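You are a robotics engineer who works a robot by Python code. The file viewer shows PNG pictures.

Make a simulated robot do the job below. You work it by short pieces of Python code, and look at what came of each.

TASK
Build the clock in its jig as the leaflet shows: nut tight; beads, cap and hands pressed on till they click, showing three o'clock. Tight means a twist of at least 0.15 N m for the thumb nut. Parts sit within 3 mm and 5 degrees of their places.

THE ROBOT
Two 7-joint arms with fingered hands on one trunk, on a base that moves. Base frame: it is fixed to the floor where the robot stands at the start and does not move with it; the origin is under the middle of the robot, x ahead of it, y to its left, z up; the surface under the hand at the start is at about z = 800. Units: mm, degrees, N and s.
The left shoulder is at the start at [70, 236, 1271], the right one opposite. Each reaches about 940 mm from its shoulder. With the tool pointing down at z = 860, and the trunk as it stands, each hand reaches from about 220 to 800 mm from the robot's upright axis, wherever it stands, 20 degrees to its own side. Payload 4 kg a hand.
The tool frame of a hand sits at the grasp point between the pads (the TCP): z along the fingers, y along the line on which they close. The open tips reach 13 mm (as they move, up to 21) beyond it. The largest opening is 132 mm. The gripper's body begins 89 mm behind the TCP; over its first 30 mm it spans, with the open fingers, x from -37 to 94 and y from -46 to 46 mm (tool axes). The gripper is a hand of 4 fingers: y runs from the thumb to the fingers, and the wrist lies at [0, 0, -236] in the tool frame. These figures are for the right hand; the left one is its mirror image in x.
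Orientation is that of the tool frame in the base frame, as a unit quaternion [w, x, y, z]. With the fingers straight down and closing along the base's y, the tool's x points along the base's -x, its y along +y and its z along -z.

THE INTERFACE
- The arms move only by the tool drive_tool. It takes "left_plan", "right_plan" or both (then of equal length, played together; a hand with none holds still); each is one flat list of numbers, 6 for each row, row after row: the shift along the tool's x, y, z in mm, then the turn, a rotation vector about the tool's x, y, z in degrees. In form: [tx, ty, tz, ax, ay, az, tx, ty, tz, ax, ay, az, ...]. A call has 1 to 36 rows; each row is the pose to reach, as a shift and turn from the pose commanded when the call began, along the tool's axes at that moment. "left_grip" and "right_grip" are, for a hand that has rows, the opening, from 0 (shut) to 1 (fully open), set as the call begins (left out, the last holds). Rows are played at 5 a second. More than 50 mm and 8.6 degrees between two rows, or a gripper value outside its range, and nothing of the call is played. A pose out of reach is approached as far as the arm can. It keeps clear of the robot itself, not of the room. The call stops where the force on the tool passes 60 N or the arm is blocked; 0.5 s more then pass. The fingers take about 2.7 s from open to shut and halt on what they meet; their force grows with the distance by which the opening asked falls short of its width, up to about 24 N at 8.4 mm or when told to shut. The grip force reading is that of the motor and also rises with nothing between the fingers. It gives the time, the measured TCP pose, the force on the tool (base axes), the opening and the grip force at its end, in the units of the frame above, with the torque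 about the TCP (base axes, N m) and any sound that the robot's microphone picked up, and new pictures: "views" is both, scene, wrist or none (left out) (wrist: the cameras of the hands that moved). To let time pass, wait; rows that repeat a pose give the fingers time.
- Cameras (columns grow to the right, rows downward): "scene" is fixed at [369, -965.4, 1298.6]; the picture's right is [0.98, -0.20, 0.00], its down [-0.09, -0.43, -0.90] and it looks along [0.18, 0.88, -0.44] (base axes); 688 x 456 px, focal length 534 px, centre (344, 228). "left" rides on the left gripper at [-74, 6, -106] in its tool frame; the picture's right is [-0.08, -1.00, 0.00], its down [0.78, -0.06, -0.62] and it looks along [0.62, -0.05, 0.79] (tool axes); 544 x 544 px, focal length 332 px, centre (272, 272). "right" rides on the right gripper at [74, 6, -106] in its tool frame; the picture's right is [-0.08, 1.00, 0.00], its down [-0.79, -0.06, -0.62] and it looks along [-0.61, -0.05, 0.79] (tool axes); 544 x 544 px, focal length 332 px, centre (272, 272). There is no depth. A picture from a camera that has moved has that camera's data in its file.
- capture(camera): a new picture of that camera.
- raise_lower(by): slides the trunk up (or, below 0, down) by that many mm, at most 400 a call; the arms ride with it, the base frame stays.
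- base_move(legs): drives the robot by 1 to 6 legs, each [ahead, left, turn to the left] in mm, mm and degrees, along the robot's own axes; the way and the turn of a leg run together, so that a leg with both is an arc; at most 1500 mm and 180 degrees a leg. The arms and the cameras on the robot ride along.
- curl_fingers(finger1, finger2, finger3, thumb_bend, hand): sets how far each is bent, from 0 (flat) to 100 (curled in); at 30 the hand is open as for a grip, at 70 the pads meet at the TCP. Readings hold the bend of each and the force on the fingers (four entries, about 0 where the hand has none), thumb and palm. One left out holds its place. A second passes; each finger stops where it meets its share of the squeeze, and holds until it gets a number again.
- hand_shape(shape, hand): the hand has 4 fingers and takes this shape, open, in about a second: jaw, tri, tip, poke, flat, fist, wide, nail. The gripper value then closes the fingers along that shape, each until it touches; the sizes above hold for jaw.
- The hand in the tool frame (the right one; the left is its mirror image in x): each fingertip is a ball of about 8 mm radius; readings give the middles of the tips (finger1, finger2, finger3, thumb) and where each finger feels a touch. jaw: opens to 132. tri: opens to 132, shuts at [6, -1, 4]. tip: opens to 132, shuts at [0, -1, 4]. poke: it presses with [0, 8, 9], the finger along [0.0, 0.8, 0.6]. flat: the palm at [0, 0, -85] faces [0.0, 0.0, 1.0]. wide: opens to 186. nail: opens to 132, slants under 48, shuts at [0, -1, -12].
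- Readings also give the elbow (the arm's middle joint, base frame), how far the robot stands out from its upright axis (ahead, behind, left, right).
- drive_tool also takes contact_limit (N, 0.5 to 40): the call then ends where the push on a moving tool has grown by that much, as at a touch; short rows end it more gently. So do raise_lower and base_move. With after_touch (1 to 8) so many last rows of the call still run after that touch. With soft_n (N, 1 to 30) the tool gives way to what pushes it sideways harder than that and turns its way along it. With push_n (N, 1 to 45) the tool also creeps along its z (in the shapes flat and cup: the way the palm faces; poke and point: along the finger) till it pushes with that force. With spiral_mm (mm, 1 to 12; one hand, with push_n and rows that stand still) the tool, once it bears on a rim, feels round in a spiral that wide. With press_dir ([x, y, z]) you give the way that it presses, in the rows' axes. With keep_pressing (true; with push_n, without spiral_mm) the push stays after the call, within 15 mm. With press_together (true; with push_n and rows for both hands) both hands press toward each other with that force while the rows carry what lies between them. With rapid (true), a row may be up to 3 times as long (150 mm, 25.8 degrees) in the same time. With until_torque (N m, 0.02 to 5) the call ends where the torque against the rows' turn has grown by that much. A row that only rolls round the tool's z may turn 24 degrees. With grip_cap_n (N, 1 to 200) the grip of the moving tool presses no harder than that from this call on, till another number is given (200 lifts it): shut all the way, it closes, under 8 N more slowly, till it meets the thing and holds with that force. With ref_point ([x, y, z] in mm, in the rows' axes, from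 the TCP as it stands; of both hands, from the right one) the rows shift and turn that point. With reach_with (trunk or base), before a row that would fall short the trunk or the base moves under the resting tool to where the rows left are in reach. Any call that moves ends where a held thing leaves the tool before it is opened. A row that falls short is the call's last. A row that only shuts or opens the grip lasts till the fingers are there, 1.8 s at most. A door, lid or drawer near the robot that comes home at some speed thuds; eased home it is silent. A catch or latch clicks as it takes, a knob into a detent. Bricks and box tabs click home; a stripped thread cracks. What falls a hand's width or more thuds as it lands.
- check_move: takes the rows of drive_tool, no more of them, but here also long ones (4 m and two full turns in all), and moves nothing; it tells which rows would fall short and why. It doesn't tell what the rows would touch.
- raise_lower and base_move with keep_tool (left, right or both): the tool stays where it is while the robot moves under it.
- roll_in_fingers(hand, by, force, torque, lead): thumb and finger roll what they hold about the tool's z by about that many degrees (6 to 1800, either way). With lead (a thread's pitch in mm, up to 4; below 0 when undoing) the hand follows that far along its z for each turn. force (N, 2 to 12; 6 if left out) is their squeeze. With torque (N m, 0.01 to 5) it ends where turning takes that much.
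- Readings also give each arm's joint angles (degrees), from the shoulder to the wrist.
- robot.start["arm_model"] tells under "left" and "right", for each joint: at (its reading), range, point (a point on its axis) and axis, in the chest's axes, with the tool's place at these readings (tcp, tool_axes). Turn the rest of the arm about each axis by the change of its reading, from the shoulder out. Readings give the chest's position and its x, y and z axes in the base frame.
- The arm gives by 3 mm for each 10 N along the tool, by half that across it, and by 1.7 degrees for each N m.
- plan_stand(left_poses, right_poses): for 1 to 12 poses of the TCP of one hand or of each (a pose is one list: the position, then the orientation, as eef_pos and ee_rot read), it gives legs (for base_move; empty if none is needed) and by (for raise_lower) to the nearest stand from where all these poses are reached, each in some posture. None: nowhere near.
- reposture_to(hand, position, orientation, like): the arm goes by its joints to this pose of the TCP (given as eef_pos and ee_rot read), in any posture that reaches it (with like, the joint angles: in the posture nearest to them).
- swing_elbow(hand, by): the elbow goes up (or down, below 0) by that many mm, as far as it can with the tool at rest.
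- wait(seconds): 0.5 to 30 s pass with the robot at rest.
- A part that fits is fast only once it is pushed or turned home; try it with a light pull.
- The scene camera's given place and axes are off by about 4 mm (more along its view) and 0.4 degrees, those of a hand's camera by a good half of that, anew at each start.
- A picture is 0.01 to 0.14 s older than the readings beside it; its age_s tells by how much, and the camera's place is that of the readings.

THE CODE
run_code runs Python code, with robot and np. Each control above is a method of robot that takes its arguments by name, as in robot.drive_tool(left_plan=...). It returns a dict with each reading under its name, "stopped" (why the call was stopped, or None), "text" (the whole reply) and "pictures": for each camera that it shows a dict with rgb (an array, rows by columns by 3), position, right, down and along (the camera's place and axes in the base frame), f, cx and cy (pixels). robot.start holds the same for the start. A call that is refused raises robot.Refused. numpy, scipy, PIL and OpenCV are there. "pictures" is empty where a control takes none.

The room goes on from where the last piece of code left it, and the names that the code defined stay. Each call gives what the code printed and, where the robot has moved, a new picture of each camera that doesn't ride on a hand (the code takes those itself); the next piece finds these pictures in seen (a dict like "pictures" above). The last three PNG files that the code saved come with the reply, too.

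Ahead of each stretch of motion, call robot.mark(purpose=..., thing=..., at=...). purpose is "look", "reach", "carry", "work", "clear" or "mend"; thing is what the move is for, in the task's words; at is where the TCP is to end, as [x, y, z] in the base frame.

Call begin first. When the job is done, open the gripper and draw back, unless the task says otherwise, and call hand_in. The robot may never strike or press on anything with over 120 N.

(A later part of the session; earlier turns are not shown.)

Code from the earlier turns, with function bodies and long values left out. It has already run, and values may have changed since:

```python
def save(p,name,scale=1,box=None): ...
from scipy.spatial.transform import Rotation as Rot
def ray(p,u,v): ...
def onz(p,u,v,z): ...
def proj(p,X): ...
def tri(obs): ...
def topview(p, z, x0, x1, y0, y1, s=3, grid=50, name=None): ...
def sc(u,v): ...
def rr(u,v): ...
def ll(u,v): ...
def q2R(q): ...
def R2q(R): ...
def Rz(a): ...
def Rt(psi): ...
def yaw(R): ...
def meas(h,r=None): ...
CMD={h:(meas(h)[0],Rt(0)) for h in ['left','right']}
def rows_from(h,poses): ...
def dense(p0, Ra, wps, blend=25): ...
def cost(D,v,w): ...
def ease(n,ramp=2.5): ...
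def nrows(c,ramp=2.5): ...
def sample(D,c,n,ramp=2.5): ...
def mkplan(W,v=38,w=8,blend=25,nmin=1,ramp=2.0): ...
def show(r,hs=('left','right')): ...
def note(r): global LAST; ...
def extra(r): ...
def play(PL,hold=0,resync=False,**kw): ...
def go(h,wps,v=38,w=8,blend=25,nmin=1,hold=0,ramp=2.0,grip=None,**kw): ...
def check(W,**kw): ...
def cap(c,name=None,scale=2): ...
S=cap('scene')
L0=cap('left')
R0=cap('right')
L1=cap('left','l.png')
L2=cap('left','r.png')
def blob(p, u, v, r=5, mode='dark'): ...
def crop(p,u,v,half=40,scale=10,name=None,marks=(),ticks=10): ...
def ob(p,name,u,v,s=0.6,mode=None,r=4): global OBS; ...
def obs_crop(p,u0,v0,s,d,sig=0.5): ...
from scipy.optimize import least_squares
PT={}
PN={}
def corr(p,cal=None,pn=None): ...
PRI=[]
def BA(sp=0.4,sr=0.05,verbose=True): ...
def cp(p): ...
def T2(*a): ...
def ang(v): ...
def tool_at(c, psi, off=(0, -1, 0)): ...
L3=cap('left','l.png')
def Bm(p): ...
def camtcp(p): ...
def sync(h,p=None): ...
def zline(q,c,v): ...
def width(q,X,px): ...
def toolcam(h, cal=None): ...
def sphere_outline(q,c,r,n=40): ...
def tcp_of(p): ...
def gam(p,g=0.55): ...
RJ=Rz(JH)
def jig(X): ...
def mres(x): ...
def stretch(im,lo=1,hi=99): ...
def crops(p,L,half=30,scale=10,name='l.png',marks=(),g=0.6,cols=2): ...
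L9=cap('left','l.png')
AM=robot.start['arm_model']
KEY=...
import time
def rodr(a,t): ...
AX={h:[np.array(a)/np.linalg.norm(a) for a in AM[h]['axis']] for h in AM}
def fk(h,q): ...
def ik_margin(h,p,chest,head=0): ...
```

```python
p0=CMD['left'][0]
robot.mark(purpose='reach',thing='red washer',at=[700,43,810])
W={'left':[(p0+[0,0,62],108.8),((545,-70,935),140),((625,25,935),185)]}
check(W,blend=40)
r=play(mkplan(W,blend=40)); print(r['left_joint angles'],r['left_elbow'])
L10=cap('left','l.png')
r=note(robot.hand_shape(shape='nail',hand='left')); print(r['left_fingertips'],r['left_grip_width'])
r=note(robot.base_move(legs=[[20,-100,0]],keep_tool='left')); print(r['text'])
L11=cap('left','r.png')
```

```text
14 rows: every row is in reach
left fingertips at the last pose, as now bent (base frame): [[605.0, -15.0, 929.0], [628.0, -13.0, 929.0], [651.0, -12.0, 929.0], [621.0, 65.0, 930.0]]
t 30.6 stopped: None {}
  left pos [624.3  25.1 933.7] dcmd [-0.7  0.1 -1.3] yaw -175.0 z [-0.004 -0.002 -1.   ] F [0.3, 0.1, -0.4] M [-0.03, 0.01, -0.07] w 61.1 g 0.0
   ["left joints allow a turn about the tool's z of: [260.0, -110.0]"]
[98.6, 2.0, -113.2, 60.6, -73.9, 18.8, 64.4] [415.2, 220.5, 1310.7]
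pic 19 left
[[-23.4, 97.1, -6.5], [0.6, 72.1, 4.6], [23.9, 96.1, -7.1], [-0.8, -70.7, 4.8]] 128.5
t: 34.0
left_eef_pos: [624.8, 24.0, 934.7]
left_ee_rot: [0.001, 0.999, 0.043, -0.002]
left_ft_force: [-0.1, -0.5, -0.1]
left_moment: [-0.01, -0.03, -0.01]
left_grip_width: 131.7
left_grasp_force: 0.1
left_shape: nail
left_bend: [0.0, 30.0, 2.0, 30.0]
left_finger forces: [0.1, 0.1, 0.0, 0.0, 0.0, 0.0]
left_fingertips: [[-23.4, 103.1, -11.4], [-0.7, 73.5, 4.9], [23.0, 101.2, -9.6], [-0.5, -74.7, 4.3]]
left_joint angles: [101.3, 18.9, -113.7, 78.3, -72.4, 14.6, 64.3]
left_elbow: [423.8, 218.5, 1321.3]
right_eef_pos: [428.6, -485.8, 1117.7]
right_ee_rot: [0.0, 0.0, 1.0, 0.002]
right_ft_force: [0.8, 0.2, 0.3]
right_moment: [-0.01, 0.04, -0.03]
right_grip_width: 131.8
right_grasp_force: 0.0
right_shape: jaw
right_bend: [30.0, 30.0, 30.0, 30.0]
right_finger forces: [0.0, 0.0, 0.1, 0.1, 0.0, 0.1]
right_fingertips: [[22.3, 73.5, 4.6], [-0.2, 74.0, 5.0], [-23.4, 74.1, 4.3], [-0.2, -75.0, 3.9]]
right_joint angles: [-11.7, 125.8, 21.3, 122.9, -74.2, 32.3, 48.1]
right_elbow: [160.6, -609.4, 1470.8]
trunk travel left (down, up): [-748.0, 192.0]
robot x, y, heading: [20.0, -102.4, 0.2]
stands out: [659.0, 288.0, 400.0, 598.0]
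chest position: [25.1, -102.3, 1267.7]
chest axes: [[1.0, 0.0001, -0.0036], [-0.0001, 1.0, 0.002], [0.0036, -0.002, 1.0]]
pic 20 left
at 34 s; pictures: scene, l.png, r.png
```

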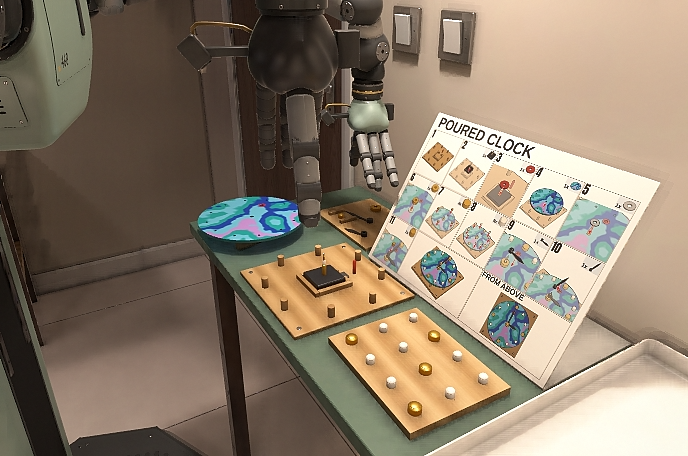

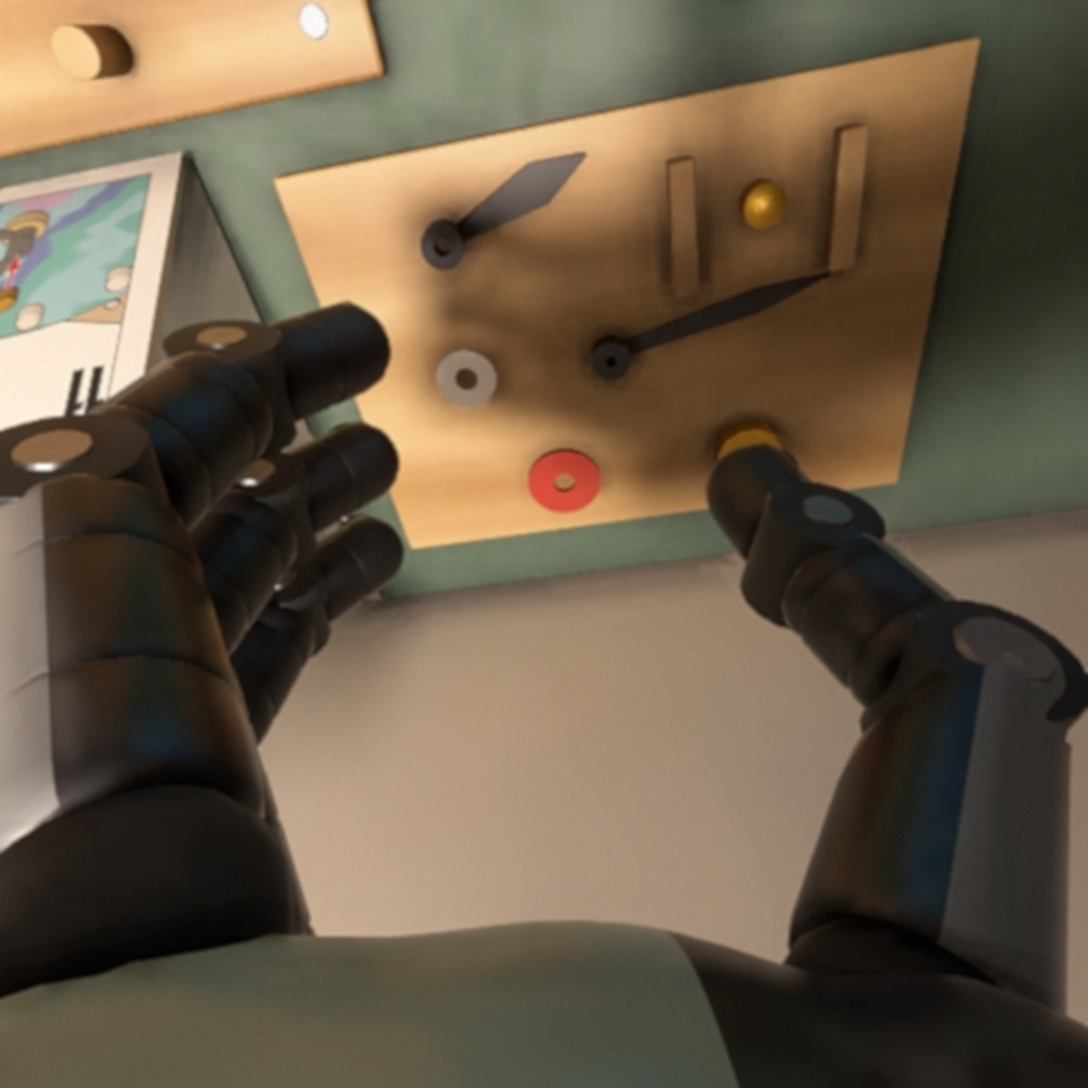

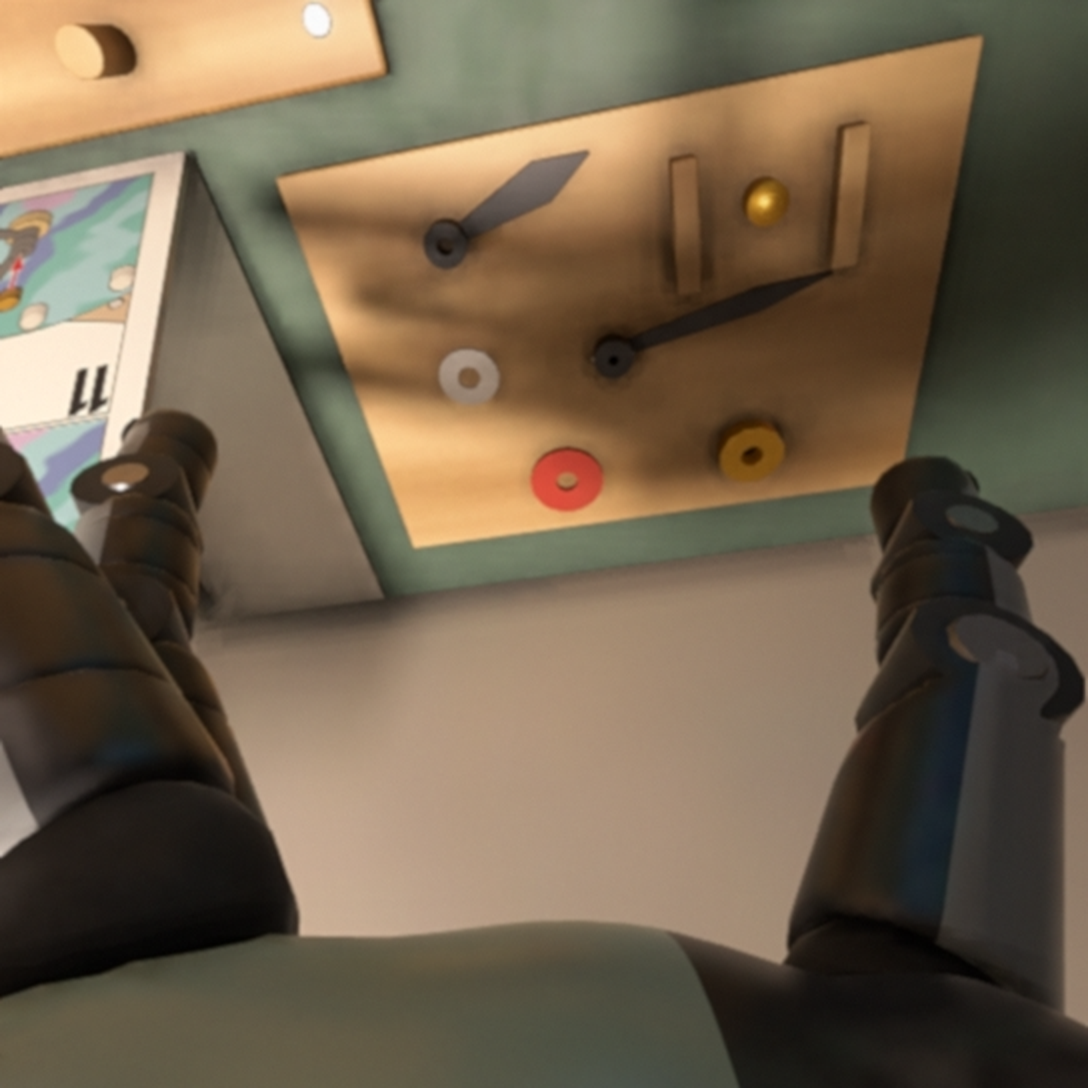

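```python
def edge_fit(p,c,r,chan=None,arc=None,search=3.0,n=72,sign=0,q=None,fixr=False,nrm=(0,0,1),it=3,ret=False):
    """fit a horizontal circle (centre c, radius r) to the strongest edge near it; z is held"""
    from scipy.ndimage import map_coordinates, gaussian_filter
    q=q or cp(p); im=p['rgb'].astype(float)
    ims=[gaussian_filter(im[...,k],0.6) for k in range(3)] if chan is None else [gaussian_filter(chan(im),0.6)]
    c=np.array(c,float); th=np.radians(np.linspace(*(arc or (0,360-360/n)),n))
    for k in range(it):
        ring=lambda rr:c+np.c_[np.cos(th),np.sin(th),0*th]*rr
        a=proj(q,ring(r)); b=proj(q,ring(r*1.01)); nn=(b-a); nn/=np.linalg.norm(nn,axis=1)[:,None]
        s=np.arange(-search,search+0.01,0.1); UV=a[:,None]+nn[:,None]*s[None,:,None]
        pr=np.stack([map_coordinates(I,[UV[...,1]-0.5,UV[...,0]-0.5],order=3,mode='nearest') for I in ims],-1)
        g=np.gradient(pr,axis=1); g=np.linalg.norm(g,axis=-1) if sign==0 else sign*g[...,0]
        j=g.argmax(1); w=g.max(1); ok=(j>0)&(j<len(s)-1)&(w>0.3*np.median(w))
        E=UV[np.arange(n),j][ok]
        X=np.array([onz(q,u,v,c[2]) for u,v in E])[:,:2]
        f=lambda x:np.linalg.norm(X-x[:2],axis=1)-(r if fixr else x[2])
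        so=least_squares(f,[c[0],c[1],r],loss='cauchy',f_scale=0.15); c[:2]=so.x[:2]; r=r if fixr else so.x[2]
        search=max(1.5,search*0.7)
    rms=float(np.median(np.abs(so.fun)))
    return (c,r,rms,E) if ret else (c,r,rms)
obs_crop(L11,0,0,2,dict(sFL=(317,19),p8=(80,52),tA=(983,37),tB=(277,179),tD=(415,548),hh=(445,245),mh=(614,360),wash=(469,377),red=(567,481),nut=(752,456),mt=(836,269),ht=(589,151)),0.7)
BA(sp=0.6,sr=0.06,verbose=False); print(PN[L11['id']])
JC=np.mean([PT['p%d'%i] for i in range(1,9)],0)
for n,r0,ch,sg in [('red',13,lambda im:im[...,0]-2*im[...,1],-1),('wash',9.5,lambda im:im[...,2]-im[...,0],-1)]:
    for p in [L1,L2,L3,L11]:
        c,rr_,e=edge_fit(p,PT[n],r0,ch,sign=sg,search=5); print(n,p['id'],c.round(2),round(rr_,2),round(e,2))
def on_plane(p,u,v,o,n):
    a,d=ray(p,u,v); return a+d*((np.array(o)-a)@n)/(d@n)
ey=RJ[:,1]; o=np.array([JC[0],JC[1],0])+41*ey
print('sheet edge',[jig(on_plane(cp(p),u,v,o,ey)) for p,u,v in [(S,439.5,112.5),(S,368.5,256),(S,400,194)]])
crop(gam(L11,0.7),300,170,130,4,'l.png',[tuple(proj(cp(L11),PT[n])) for n in ['red','wash','nut','mh','hh','mt','ht']]);
```

```text
left [-1.85  1.19  1.5  -0.45 -0.06  0.04] sd [0.57 1.43 1.72 0.09 0.1  0.09]
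right [ 0.72  1.29  3.16 -0.12 -0.02 -0.05] sd [1.75 1.87 2.1  0.21 0.21 0.18]
scene [ 5.23 -3.84 -0.04 -0.01  0.06 -0.06] sd [2.46 3.25 2.61 0.16 0.13 0.16]
cost 90.2 n 198
big [(1, 'p5', array([1.6, 1.3])), (6, 'm2tip', array([-0.,  2.]))]
[-0.69686968 -0.41844128 -0.19665049  0.01291664 -0.02402738 -0.01939914]
red 3 [699.66  44.42 808.42] 15.35 0.17
red 4 [699.64  44.52 808.42] 15.6 0.26
red 5 [699.93  45.08 808.42] 16.22 0.33
red 20 [699.9   43.82 808.42] 15.34 0.16
wash 3 [ 6.6180e+02 -4.3000e-01  8.0644e+02] 11.29 0.12
wash 4 [ 6.6207e+02 -7.8000e-01  8.0644e+02] 11.31 0.19
wash 5 [661.86  -1.1  806.44] 11.26 0.22
wash 20 [ 6.6202e+02 -5.0000e-02  8.0644e+02] 11.46 0.11
sheet edge [array([ 267.18,   41.  , 1064.85]), array([119.08,  41.  , 806.4 ]), array([186.65,  41.  , 920.55])]
at 34 s; pictures: l.png
```

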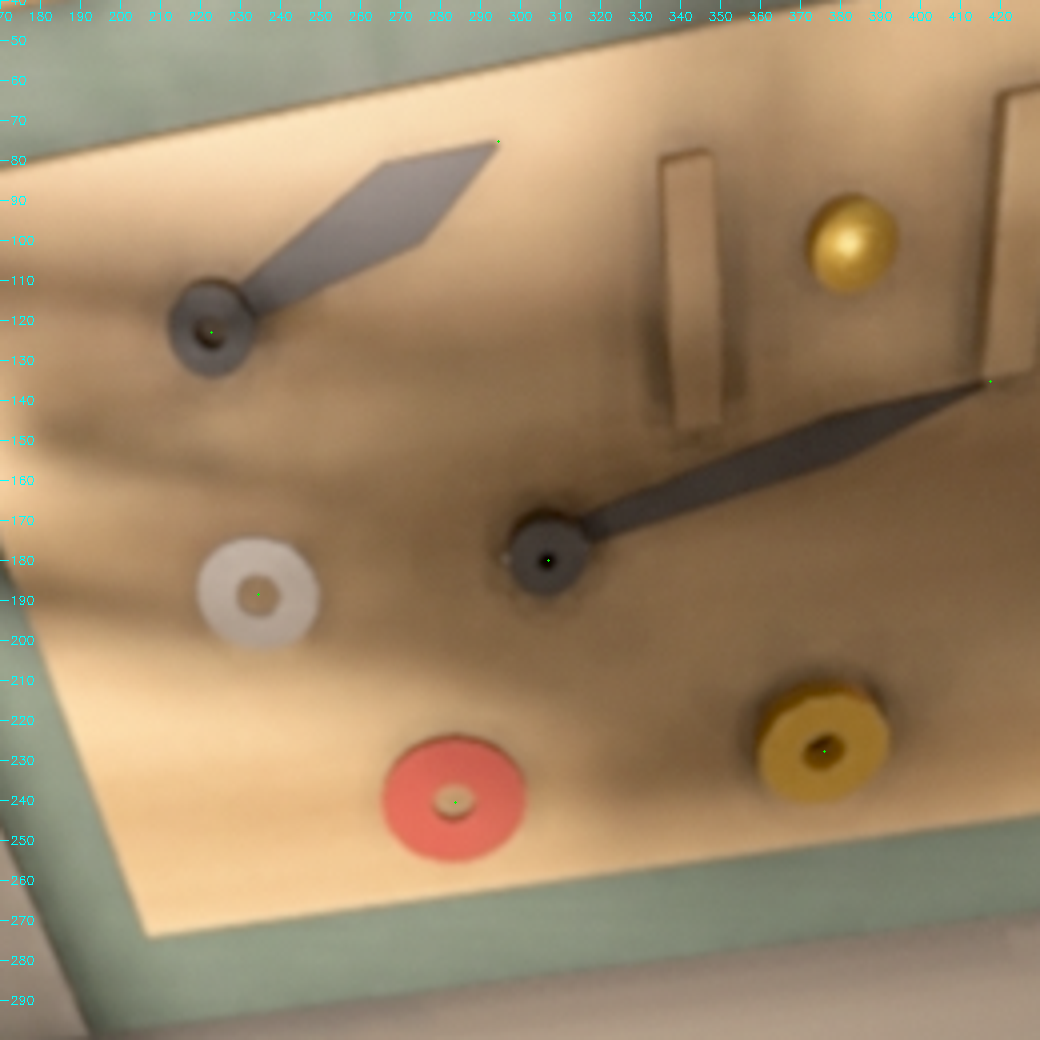

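```python
def J(x,y,z): return np.array([JC[0],JC[1],0])+RJ@np.array([x,y,z],float)
t,R=tcp_of(L11); CMD['left']=(t,Rt(185)); CMD['right']=(meas('right')[0],Rt(0))
print(jig(t))
c=np.array([699.9,43.7,832])
W={'left':[(J(192,178,918),190),(J(245,168,865),198.8),(tool_at(c,198.8),198.8)]}
check(W,v=25,blend=25)
r=play(mkplan(W,v=25,blend=25),left_grip=40/132,hold=2); print(r['left_joint angles'],r['left_fingertips'])
L12=cap('left','l.png')
```

```text
[178.04 148.77 933.77]
9 rows: every row is in reach
left fingertips at the last pose, as now bent (base frame): [[711.0, -61.0, 844.0], [724.0, -26.0, 827.0], [754.0, -45.0, 842.0], [676.0, 115.0, 828.0]]
t 37.3 stopped: None {}
  left pos [699.   45.  831.1] dcmd [-1.2  2.2 -0.9] yaw -161.5 z [-0.006  0.001 -1.   ] F [-1.0, -0.1, 0.7] M [0.03, 0.02, -0.01] w 39.2 g 0.1
   ["left joints allow a turn about the tool's z of: [250.0, -140.0]"]
[87.3, 5.0, -120.8, 40.4, -66.6, 21.4, 59.1] [[-22.4, 99.5, -9.4], [0.7, 29.0, -10.9], [23.6, 101.7, -10.7], [0.2, -30.1, -11.9]]
pic 21 left
at 37 s; pictures: scene, l.png
```

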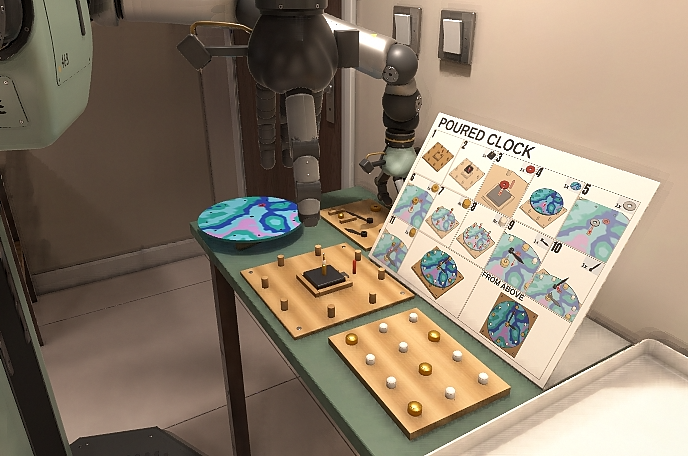

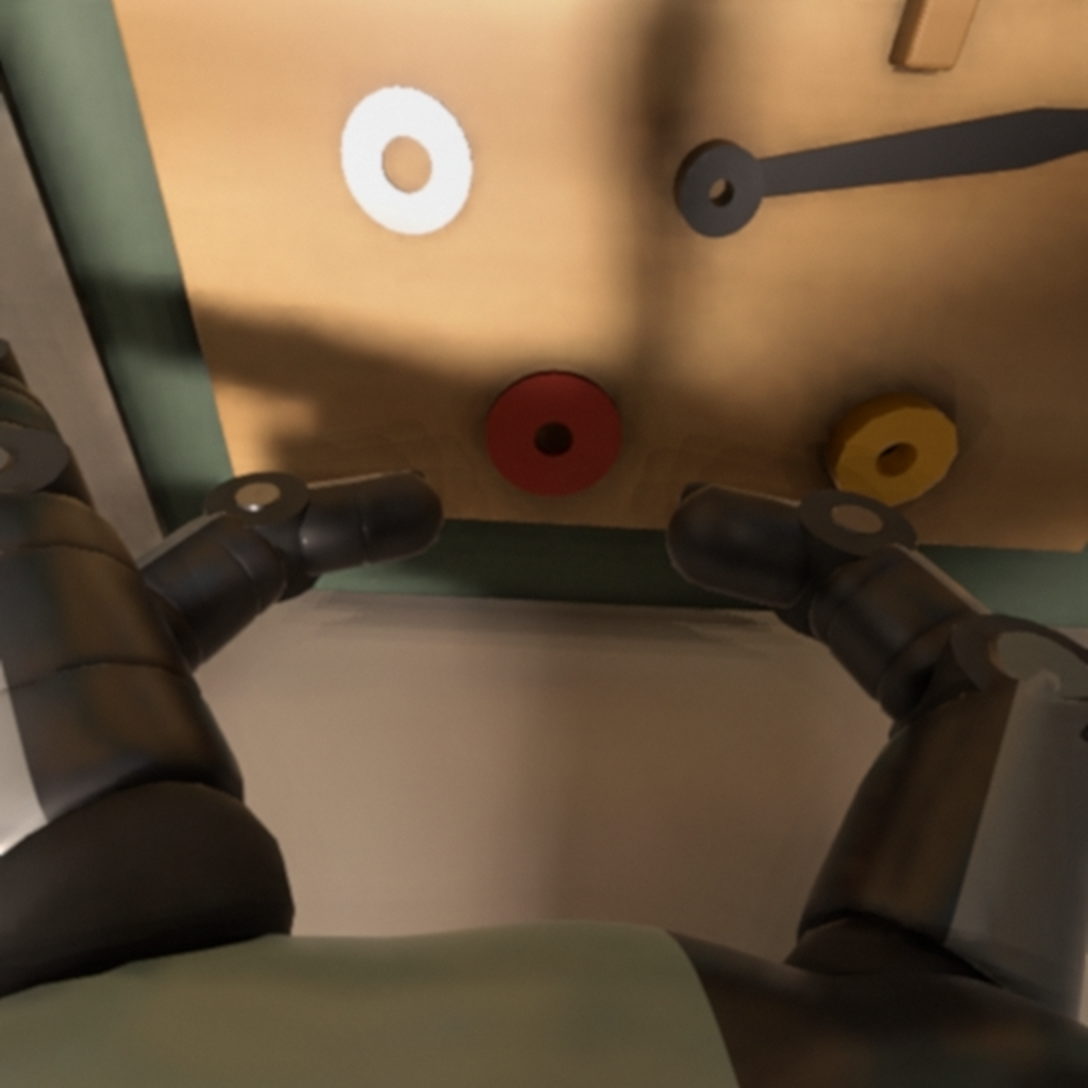

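```python
q=cp(L12)
def refine(p,name,r0,ch=None,sg=0,arc=None,search=5,sig=0.25,z=None,add=True):
    c0=np.array(PT[name],float)
    if z is not None: c0[2]=z
    c,rr_,e=edge_fit(p,c0,r0,ch,sign=sg,search=search,arc=arc)
    if add: ob(p,name,*proj(cp(p),c),sig)
    print(name,p['id'],c.round(2),'r',round(rr_,2),'e',round(e,2)); return c,rr_
def far_arc(p,c,w=110):
    a=ang(np.array(c)-p['position']); return (a-w,a+w)
red=lambda im:im[...,0]/(im[...,1]+15)*100
for p in [L1,L2,L3,L11,L12]:
    refine(p,'red',15,red,-1,far_arc(p,PT['red']),search=6 if p is L12 else 3)
for p in [L1,L2,L3,L11,L12]:
    refine(p,'wash',11,lambda im:im[...,2]-im[...,0],-1,search=6 if p is L12 else 3)
ob(L12,'mh',721/2,192/2,0.7); ob(L12,'nut',897/2,458/2,0.7)
BA(sp=0.6,sr=0.06,verbose=False); print(PN[L12['id']])
t,R=tcp_of(L12); print('tcp',t,'red',PT['red'],'wash',PT['wash'],'rel',R.T@(PT['red']-t))
crops(L12,[(205,255),(360,265),(277,215),(360,95)],40,7)
```

```text
red 3 [700.09  44.15 808.42] r 14.48 e 0.07
red 4 [700.18  43.98 808.42] r 14.16 e 0.11
red 5 [700.32  43.94 808.42] r 14.32 e 0.12
red 20 [700.34  44.02 808.42] r 14.42 e 0.04
red 21 [700.38  45.35 808.42] r 14.78 e 0.07
wash 3 [ 6.6181e+02 -4.4000e-01  8.0644e+02] r 11.29 e 0.12
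wash 4 [ 6.6208e+02 -8.0000e-01  8.0644e+02] r 11.3 e 0.16
wash 5 [661.83  -1.1  806.44] r 11.28 e 0.25
wash 20 [ 6.6202e+02 -4.0000e-02  8.0644e+02] r 11.46 e 0.08
wash 21 [661.95   1.19 806.44] r 11.19 e 0.02
left [-2.09  1.05  1.32 -0.45 -0.03  0.04] sd [0.5  1.4  1.7  0.08 0.1  0.08]
right [ 0.73  1.32  3.08 -0.12 -0.   -0.06] sd [1.75 1.87 2.08 0.21 0.21 0.18]
scene [ 5.39 -3.54  0.    0.01  0.05 -0.07] sd [2.45 3.22 2.61 0.16 0.13 0.16]
cost 94.8 n 206
big [(1, 'p5', array([1.6, 1.3])), (6, 'm2tip', array([-0. ,  2.1]))]
[-0.52357652 -0.23606374 -0.23570523  0.01019491 -0.0200306   0.01409466]
tcp [699.64356412  44.06653504 831.53287941] red [700.06342915  44.41661562 808.61980281] wash [6.61561140e+02 3.48078387e-01 8.07167643e+02] rel [ 0.60726739 -0.16841724 22.91093154]
at 37 s; pictures: l.png
```

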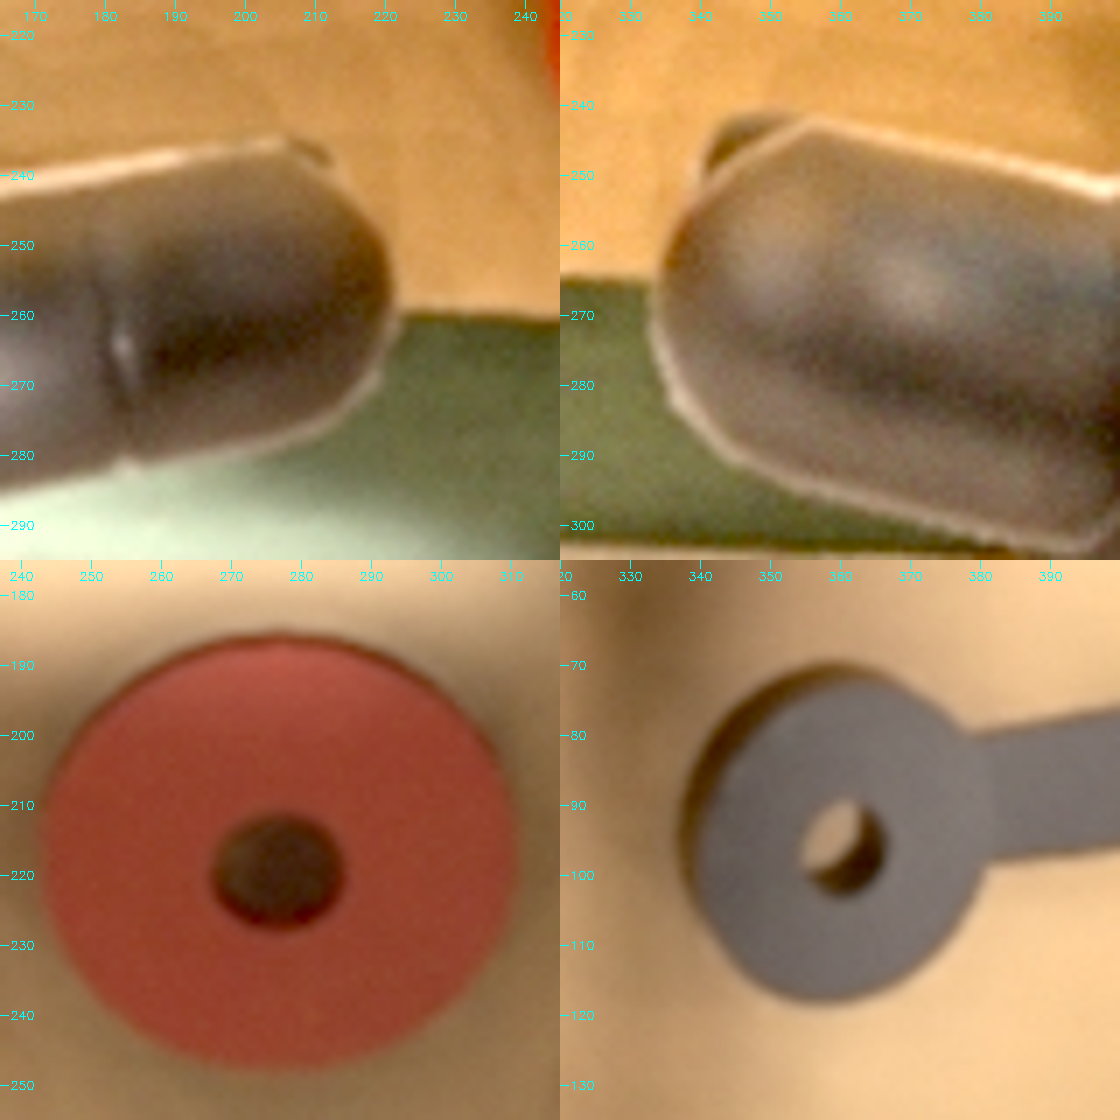

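```python
CMD['left']=(t,Rt(198.8))
g=tool_at((*PT['red'][:2],809),198.8,(0.1,-0.6,0))
go('left',[(g,None)],v=10)
r=go('left',[(g,None)],hold=5,push_n=3,resync=True); print(r['left_finger forces'],r.get('left_touch'),r.get('left_mean force'))
L13=cap('left','l.png')
```

```text
t 38.6 stopped: None {}
  left pos [700.   42.9 809.5] dcmd [-0.2 -0.9  0.5] yaw -161.5 z [-0.006  0.001 -1.   ] F [-0.3, -0.4, -0.9] M [0.0, -0.04, -0.02] w 39.2 g 0.0
   ["left joints allow a turn about the tool's z of: [250.0, -130.0]"]
t 40.3 stopped: None {}
  left pos [699.9  44.3 805.4] dcmd [0. 0. 0.] yaw -161.5 z [-0.004  0.001 -1.   ] F [-0.8, -0.3, 2.8] M [-0.06, 0.03, 0.03] w 39.4 g 0.0
   ["left joints allow a turn about the tool's z of: [250.0, -130.0]"]
[0.1, 1.9, 0.0, 0.0, 0.6, 0.1] [None, [0.8, 22.3, -2.7], None, [0.8, -28.7, -3.5]] [0.2, 0.08, 1.62]
pic 22 left
at 40 s; pictures: scene, l.png
```

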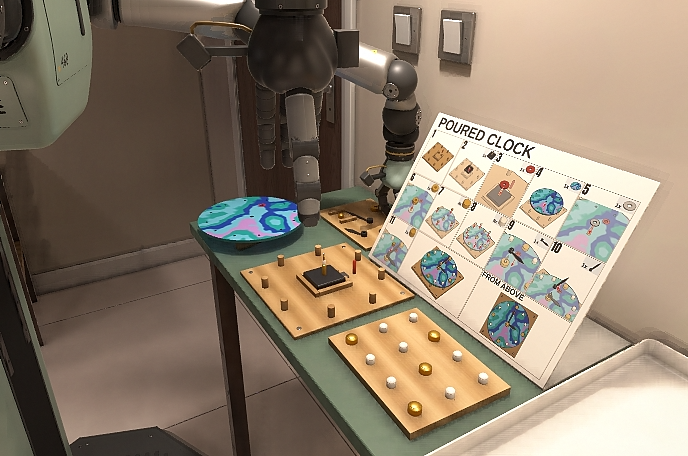

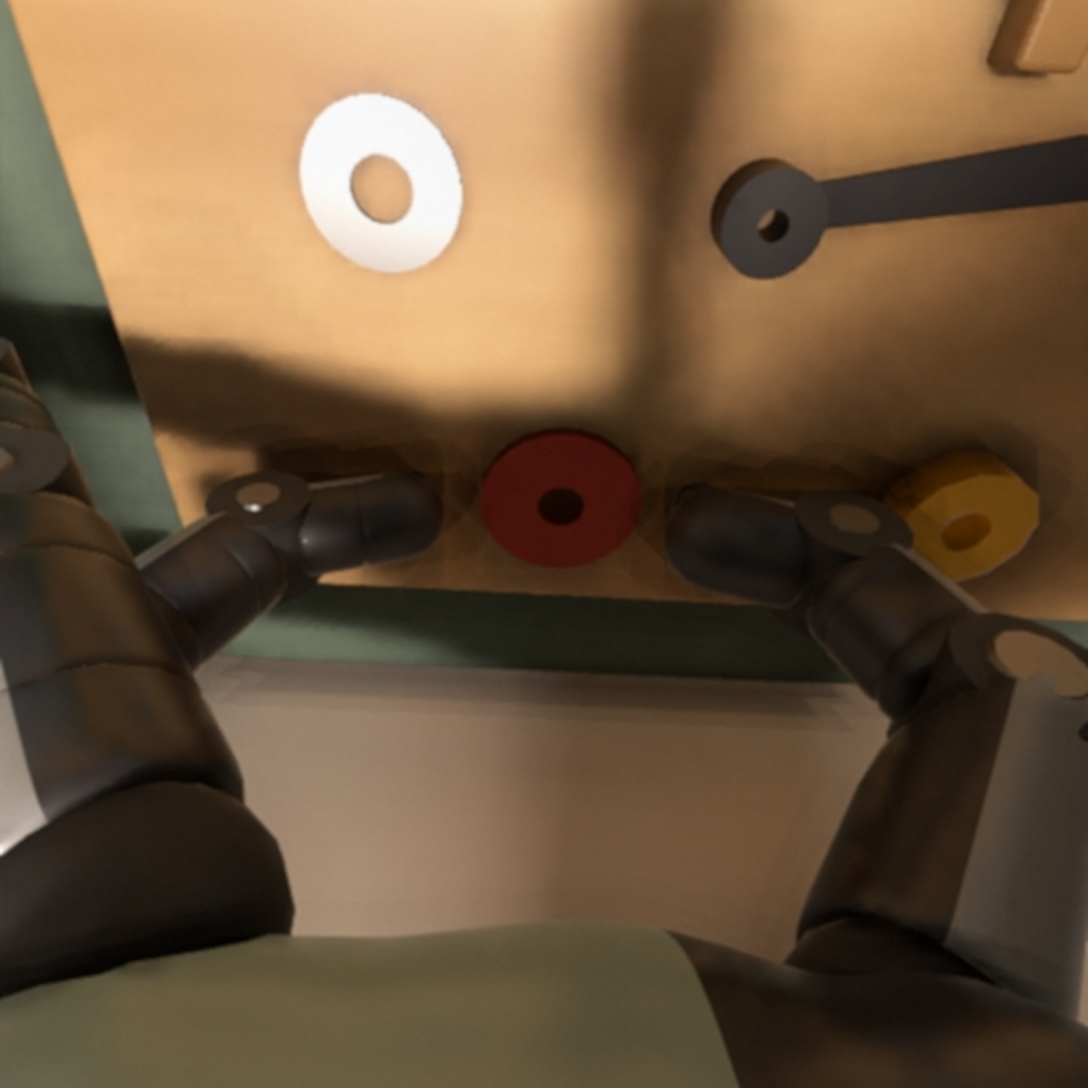

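```python
g=CMD['left'][0]
r=go('left',[(g,None)],hold=7,push_n=3,grip=0.0,grip_cap_n=5,resync=True); print(r['left_fingertips'],r['left_finger forces'],r.get('left_touch'),r.get('left_mean force'))
L14=cap('left','r.png')
if r['left_grip_width']>15:
    robot.mark(purpose='carry',thing='red washer',at=[504,-175,824])
    g=CMD['left'][0]
    r=play({'left':[(g+[0,0,z],CMD['left'][1]) for z in (5,13,21,29)]}); print(r['left_fingertips'],r['left_finger forces'],r.get('left_touch'))
    L15=cap('left','l.png')
```

```text
t 42.3 stopped: None {}
  left pos [699.5  44.  805.7] dcmd [0. 0. 0.] yaw -161.5 z [-0.004 -0.001 -1.   ] F [-0.4, 1.2, 3.5] M [-0.14, -0.07, -0.03] w 22.0 g 4.6
   ["left joints allow a turn about the tool's z of: [250.0, -130.0]"]
[[-24.1, 92.6, -4.0], [-0.6, 18.1, -10.7], [22.5, 88.8, -2.0], [-0.2, -22.9, -11.4]] [0.4, 4.2, 1.9, 0.0, 5.9, 0.0] [[-23.1, 96.8, 2.1], [2.1, 11.8, -4.4], [26.6, 93.8, 2.4], [-1.8, -16.9, -3.6]] [0.0, 0.65, 3.4]
pic 23 left
t 43.5 stopped: None {}
  left pos [701.   43.8 833.4] dcmd [ 1.5 -0.2 -1.3] yaw -161.5 z [-0.004  0.001 -1.   ] F [-0.4, 0.1, -0.6] M [-0.03, 0.02, 0.03] w 21.6 g 5.2
   ["left joints allow a turn about the tool's z of: [250.0, -140.0]"]
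[[-23.3, 89.7, -2.4], [-0.6, 18.1, -10.7], [22.8, 83.0, 0.9], [-0.2, -22.9, -11.4]] [0.1, 4.4, 0.0, 0.0, 4.3, 0.0] [None, [1.9, 12.2, -4.6], None, [-2.6, -16.3, -4.2]]
pic 24 left
at 44 s; pictures: scene, r.png, l.png
```

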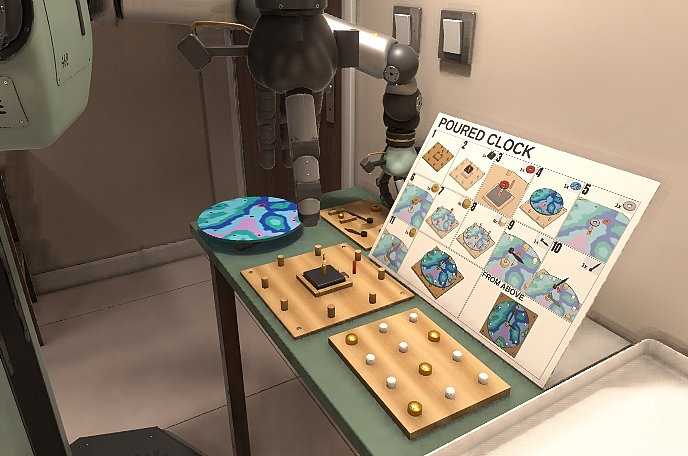

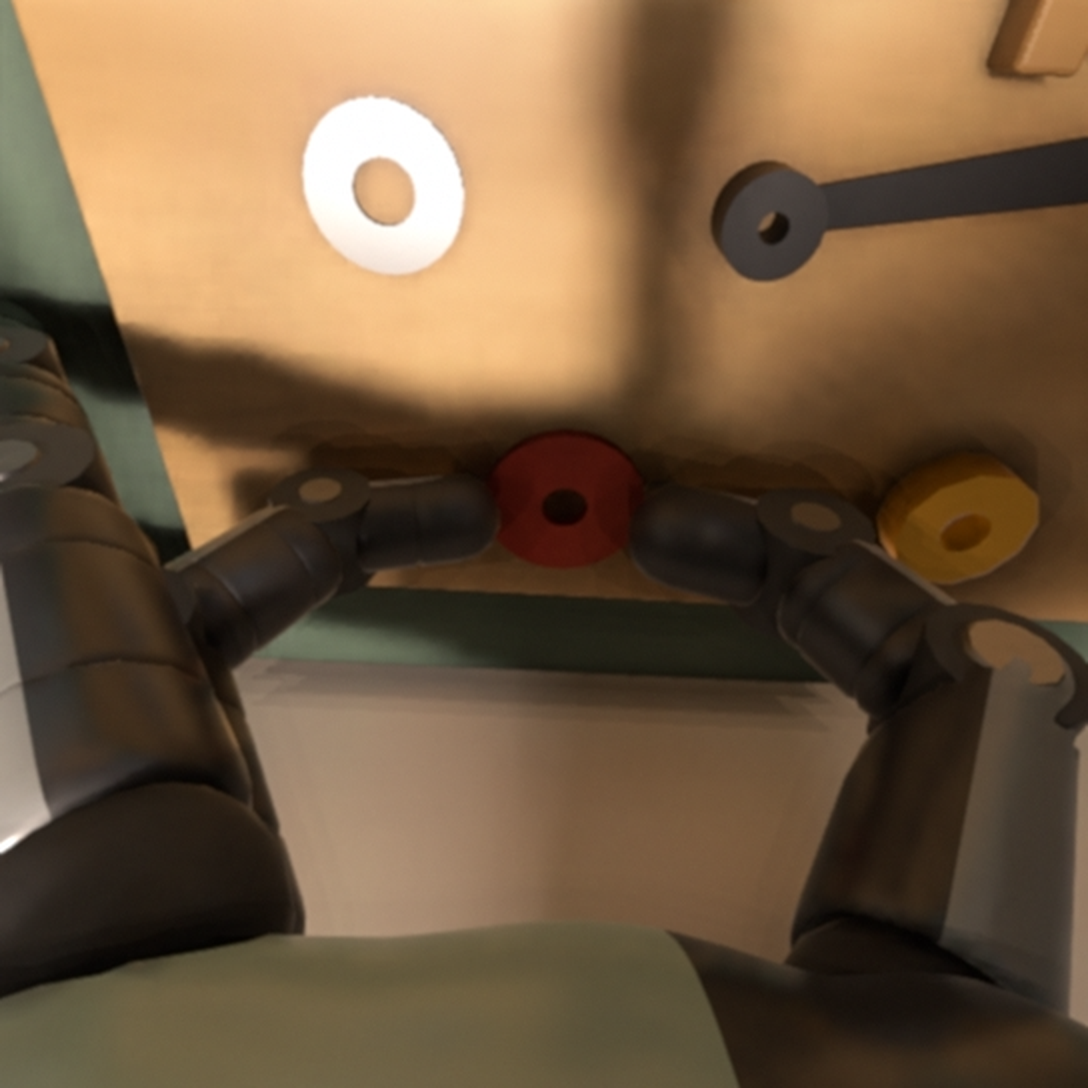

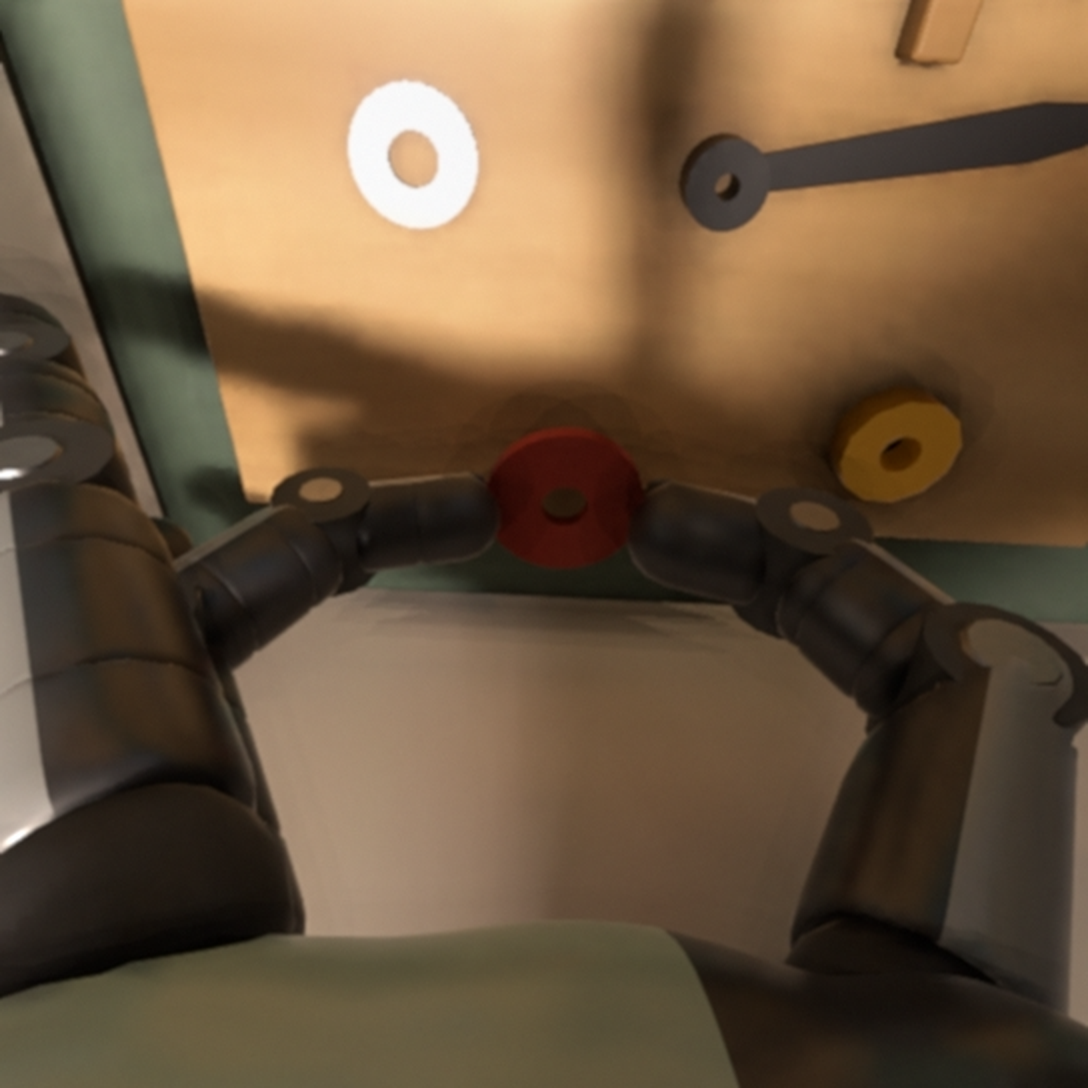

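```python
for p in [L13,L14]:
    refine(p,'wash',11,lambda im:im[...,2]-im[...,0],-1,search=7)
refine(L13,'red',14.8,red,-1,far_arc(L13,PT['red']),search=6)
ob(L13,'mh',773/2,225/2,0.7); ob(L14,'mh',773/2,227/2,0.7)
obs_crop(L9,0,0,2,dict(p3=(392,744),p2=(661,754),sFR=(836,720),wNL=(362,251),wFL=(770,278),tip=(560.5,603)),0.6)
S4=cap('scene'); crops(S4,[(325,265)],20,15,'s.png',cols=1)
crops(L15,[(282,250)],50,10,'l.png',cols=1,g=0.5); crops(L9,[(280,262)],50,10,'r.png',cols=1,g=0.5)
```

```text
wash 22 [ 6.6241e+02 -4.7000e-01  8.0717e+02] r 11.18 e 0.03
wash 23 [ 6.6234e+02 -4.9000e-01  8.0717e+02] r 11.13 e 0.05
red 22 [700.91  43.67 808.62] r 14.93 e 0.06
pic 25 scene
at 44 s; pictures: s.png, l.png, r.png
```

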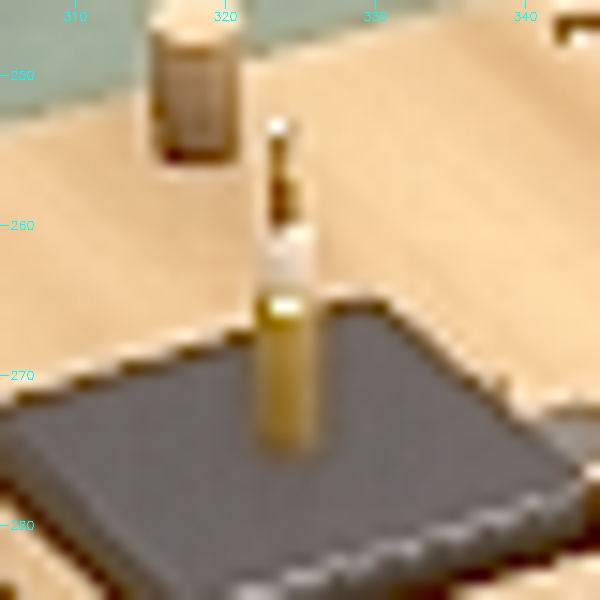

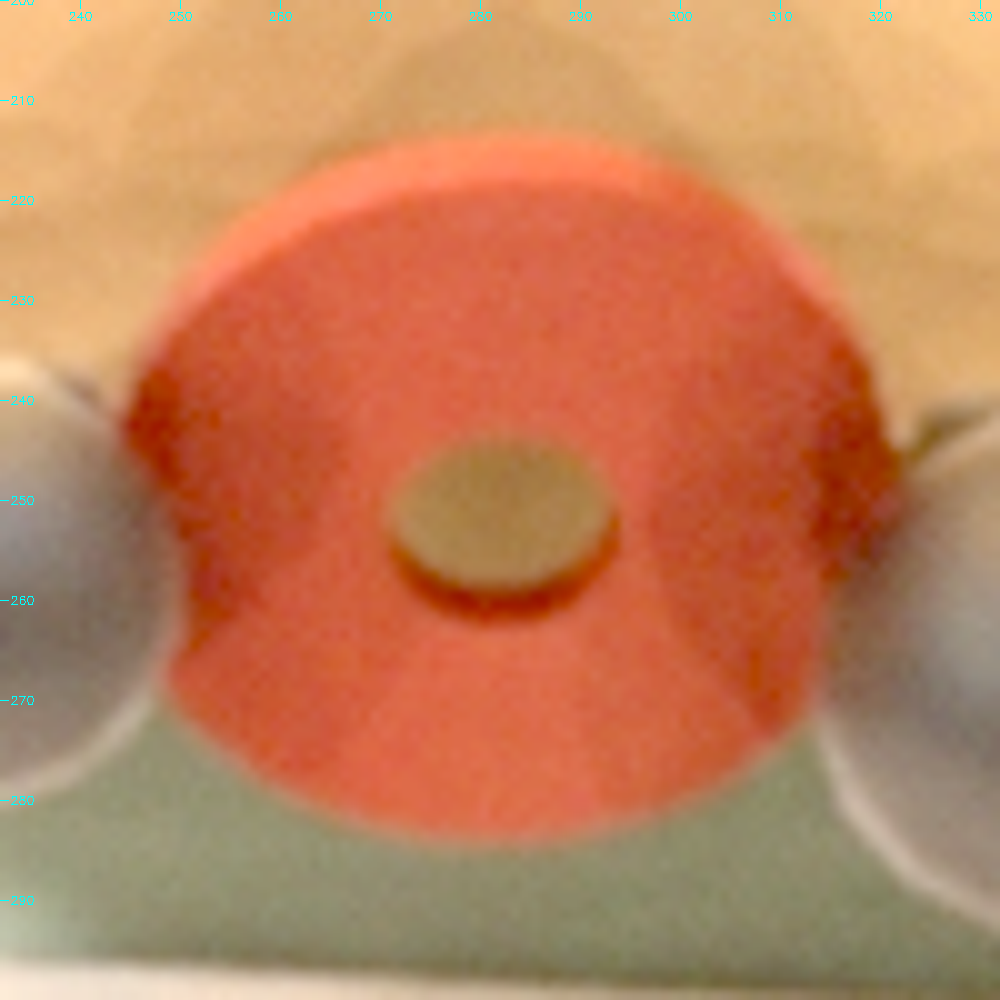

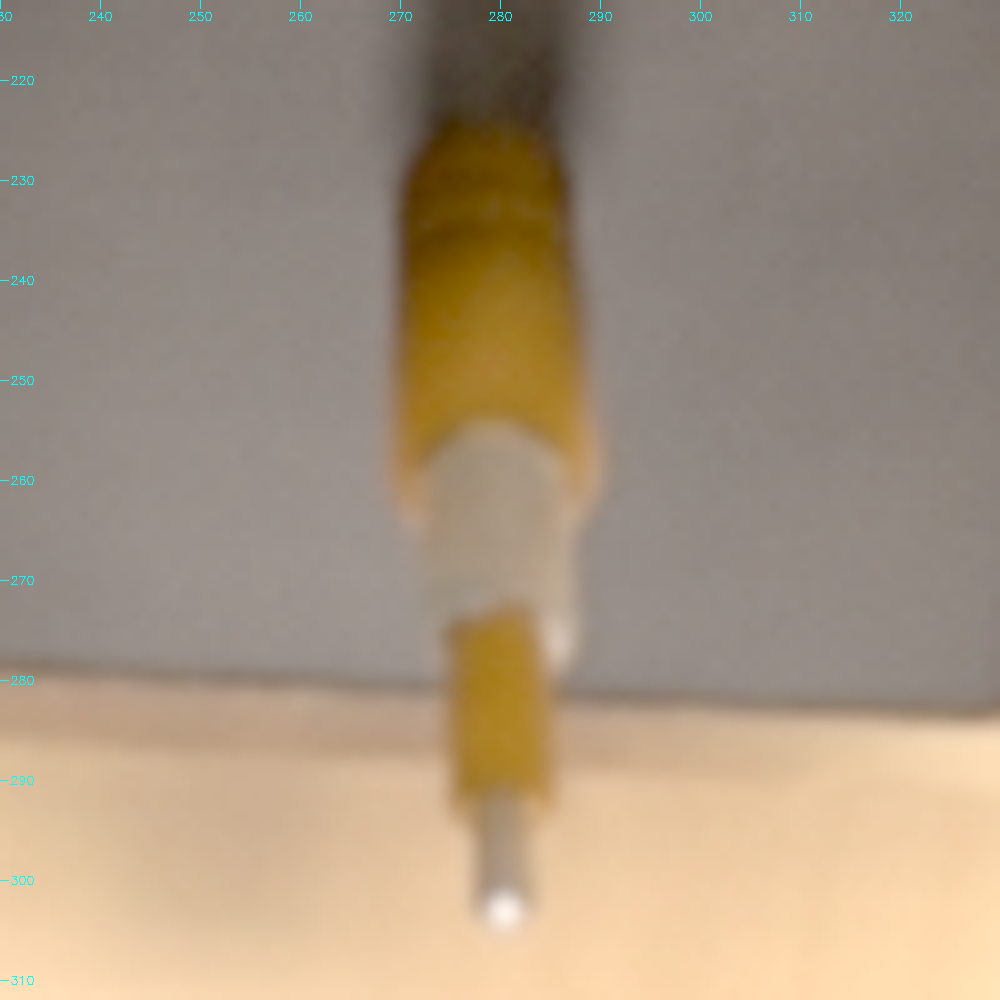

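```python
PRI.append(lambda D:[(D[k][2]-807.8)/0.5 for k in ('tA','tB','tC','tD')])
PRI.append(lambda D:[(D['p%d'%i][2]-np.mean([D['p%d'%j][2] for j in range(1,9)]))/0.2 for i in range(1,9)])
ob(L9,'tip',280.4,303.0,0.3); ob(S4,'tip',323.6,253.3,0.5)
BA(sp=0.6,sr=0.06,verbose=False)
JC=np.mean([PT['p%d'%i] for i in range(1,9)],0); print('JC',JC,'tip',PT['tip'],jig(PT['tip']),PT['red'],PT['wash'],PT['wNL'],PT['dc'])
t14,R14=tcp_of(L14); zt=t14[2]-PT['red'][2]; print('washer top in tool z',zt)
def tool_on(h,u,v,z): return onz(toolcam(h),u,v,z)
hole=tool_on('left',282.2,252.8,zt); print('hole',hole, tool_on('left',282.3,218.3,zt)-hole,tool_on('left',281,284.5,zt)-hole,tool_on('left',293.8,253.2,zt)-hole)
g=tool_at((PT['tip'][0],PT['tip'][1],PT['tip'][2]+8),198.8,hole)
W={'left':[(J(245,170,868),198.8),(J(190,180,915),198.8),(J(90,110,915),198.8),(g+[0,0,28],198.8),(g,198.8)]}
check(W,v=32,blend=30)
r=play(mkplan(W,v=32,blend=30)); print(r['left_joint angles'],r['left_fingertips'],r.get('left_touch'))
L16=cap('left','l.png')
```

```text
left [-1.66  2.22 -0.04 -0.42 -0.07  0.06] sd [0.43 0.46 0.48 0.07 0.09 0.08]
right [ 0.2   2.07  1.8  -0.13  0.01  0.02] sd [1.68 1.71 1.54 0.2  0.2  0.17]
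scene [ 5.21 -3.82 -0.82  0.08  0.07 -0.05] sd [2.31 2.66 2.48 0.14 0.12 0.15]
cost 110.9 n 239
big [(1, 'p5', array([1.6, 1.3])), (6, 'm2tip', array([-0. ,  2.1]))]
JC [ 503.94204965 -174.51506403  826.57949485] tip [ 504.21793593 -173.85846018  865.92767709] [4.7000e-01 5.3000e-01 8.6593e+02] [700.35236436  44.25426236 810.30355201] [6.61850429e+02 1.74564725e-01 8.08827906e+02] [ 457.75948287 -152.31652382  816.07808022] [392.80448145  73.54170606 834.00904463]
washer top in tool z -5.2976291242438265
hole [-0.39847064 -2.09260526 -5.29762912] [-14.57302167   1.35787644   0.        ] [15.61791871 -1.00584157  0.        ] [-0.14702419 -4.35298308  0.        ]
15 rows: every row is in reach
left fingertips at the last pose, as now bent (base frame): [[513.0, -269.0, 870.0], [512.0, -193.0, 879.0], [554.0, -247.0, 867.0], [499.0, -154.0, 880.0]]
t 47.0 stopped: None {}
  left pos [ 504.4 -176.   868.2] dcmd [-0.9 -0.3 -0.4] yaw -161.5 z [-0.006  0.001 -1.   ] F [-0.5, -0.1, 0.5] M [0.0, 0.03, 0.0] w 21.2 g 4.9
   ["left joints allow a turn about the tool's z of: [300.0, -70.0]"]
[95.4, -4.1, -113.4, 83.1, -66.8, 8.2, 106.3] [[-23.3, 89.7, -2.4], [-0.6, 18.1, -10.7], [23.0, 82.0, 0.4], [-0.2, -22.9, -11.4]] [None, [2.1, 14.2, -4.4], None, [-3.0, -16.8, -3.6]]
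pic 26 left
at 47 s; pictures: scene, l.png
```

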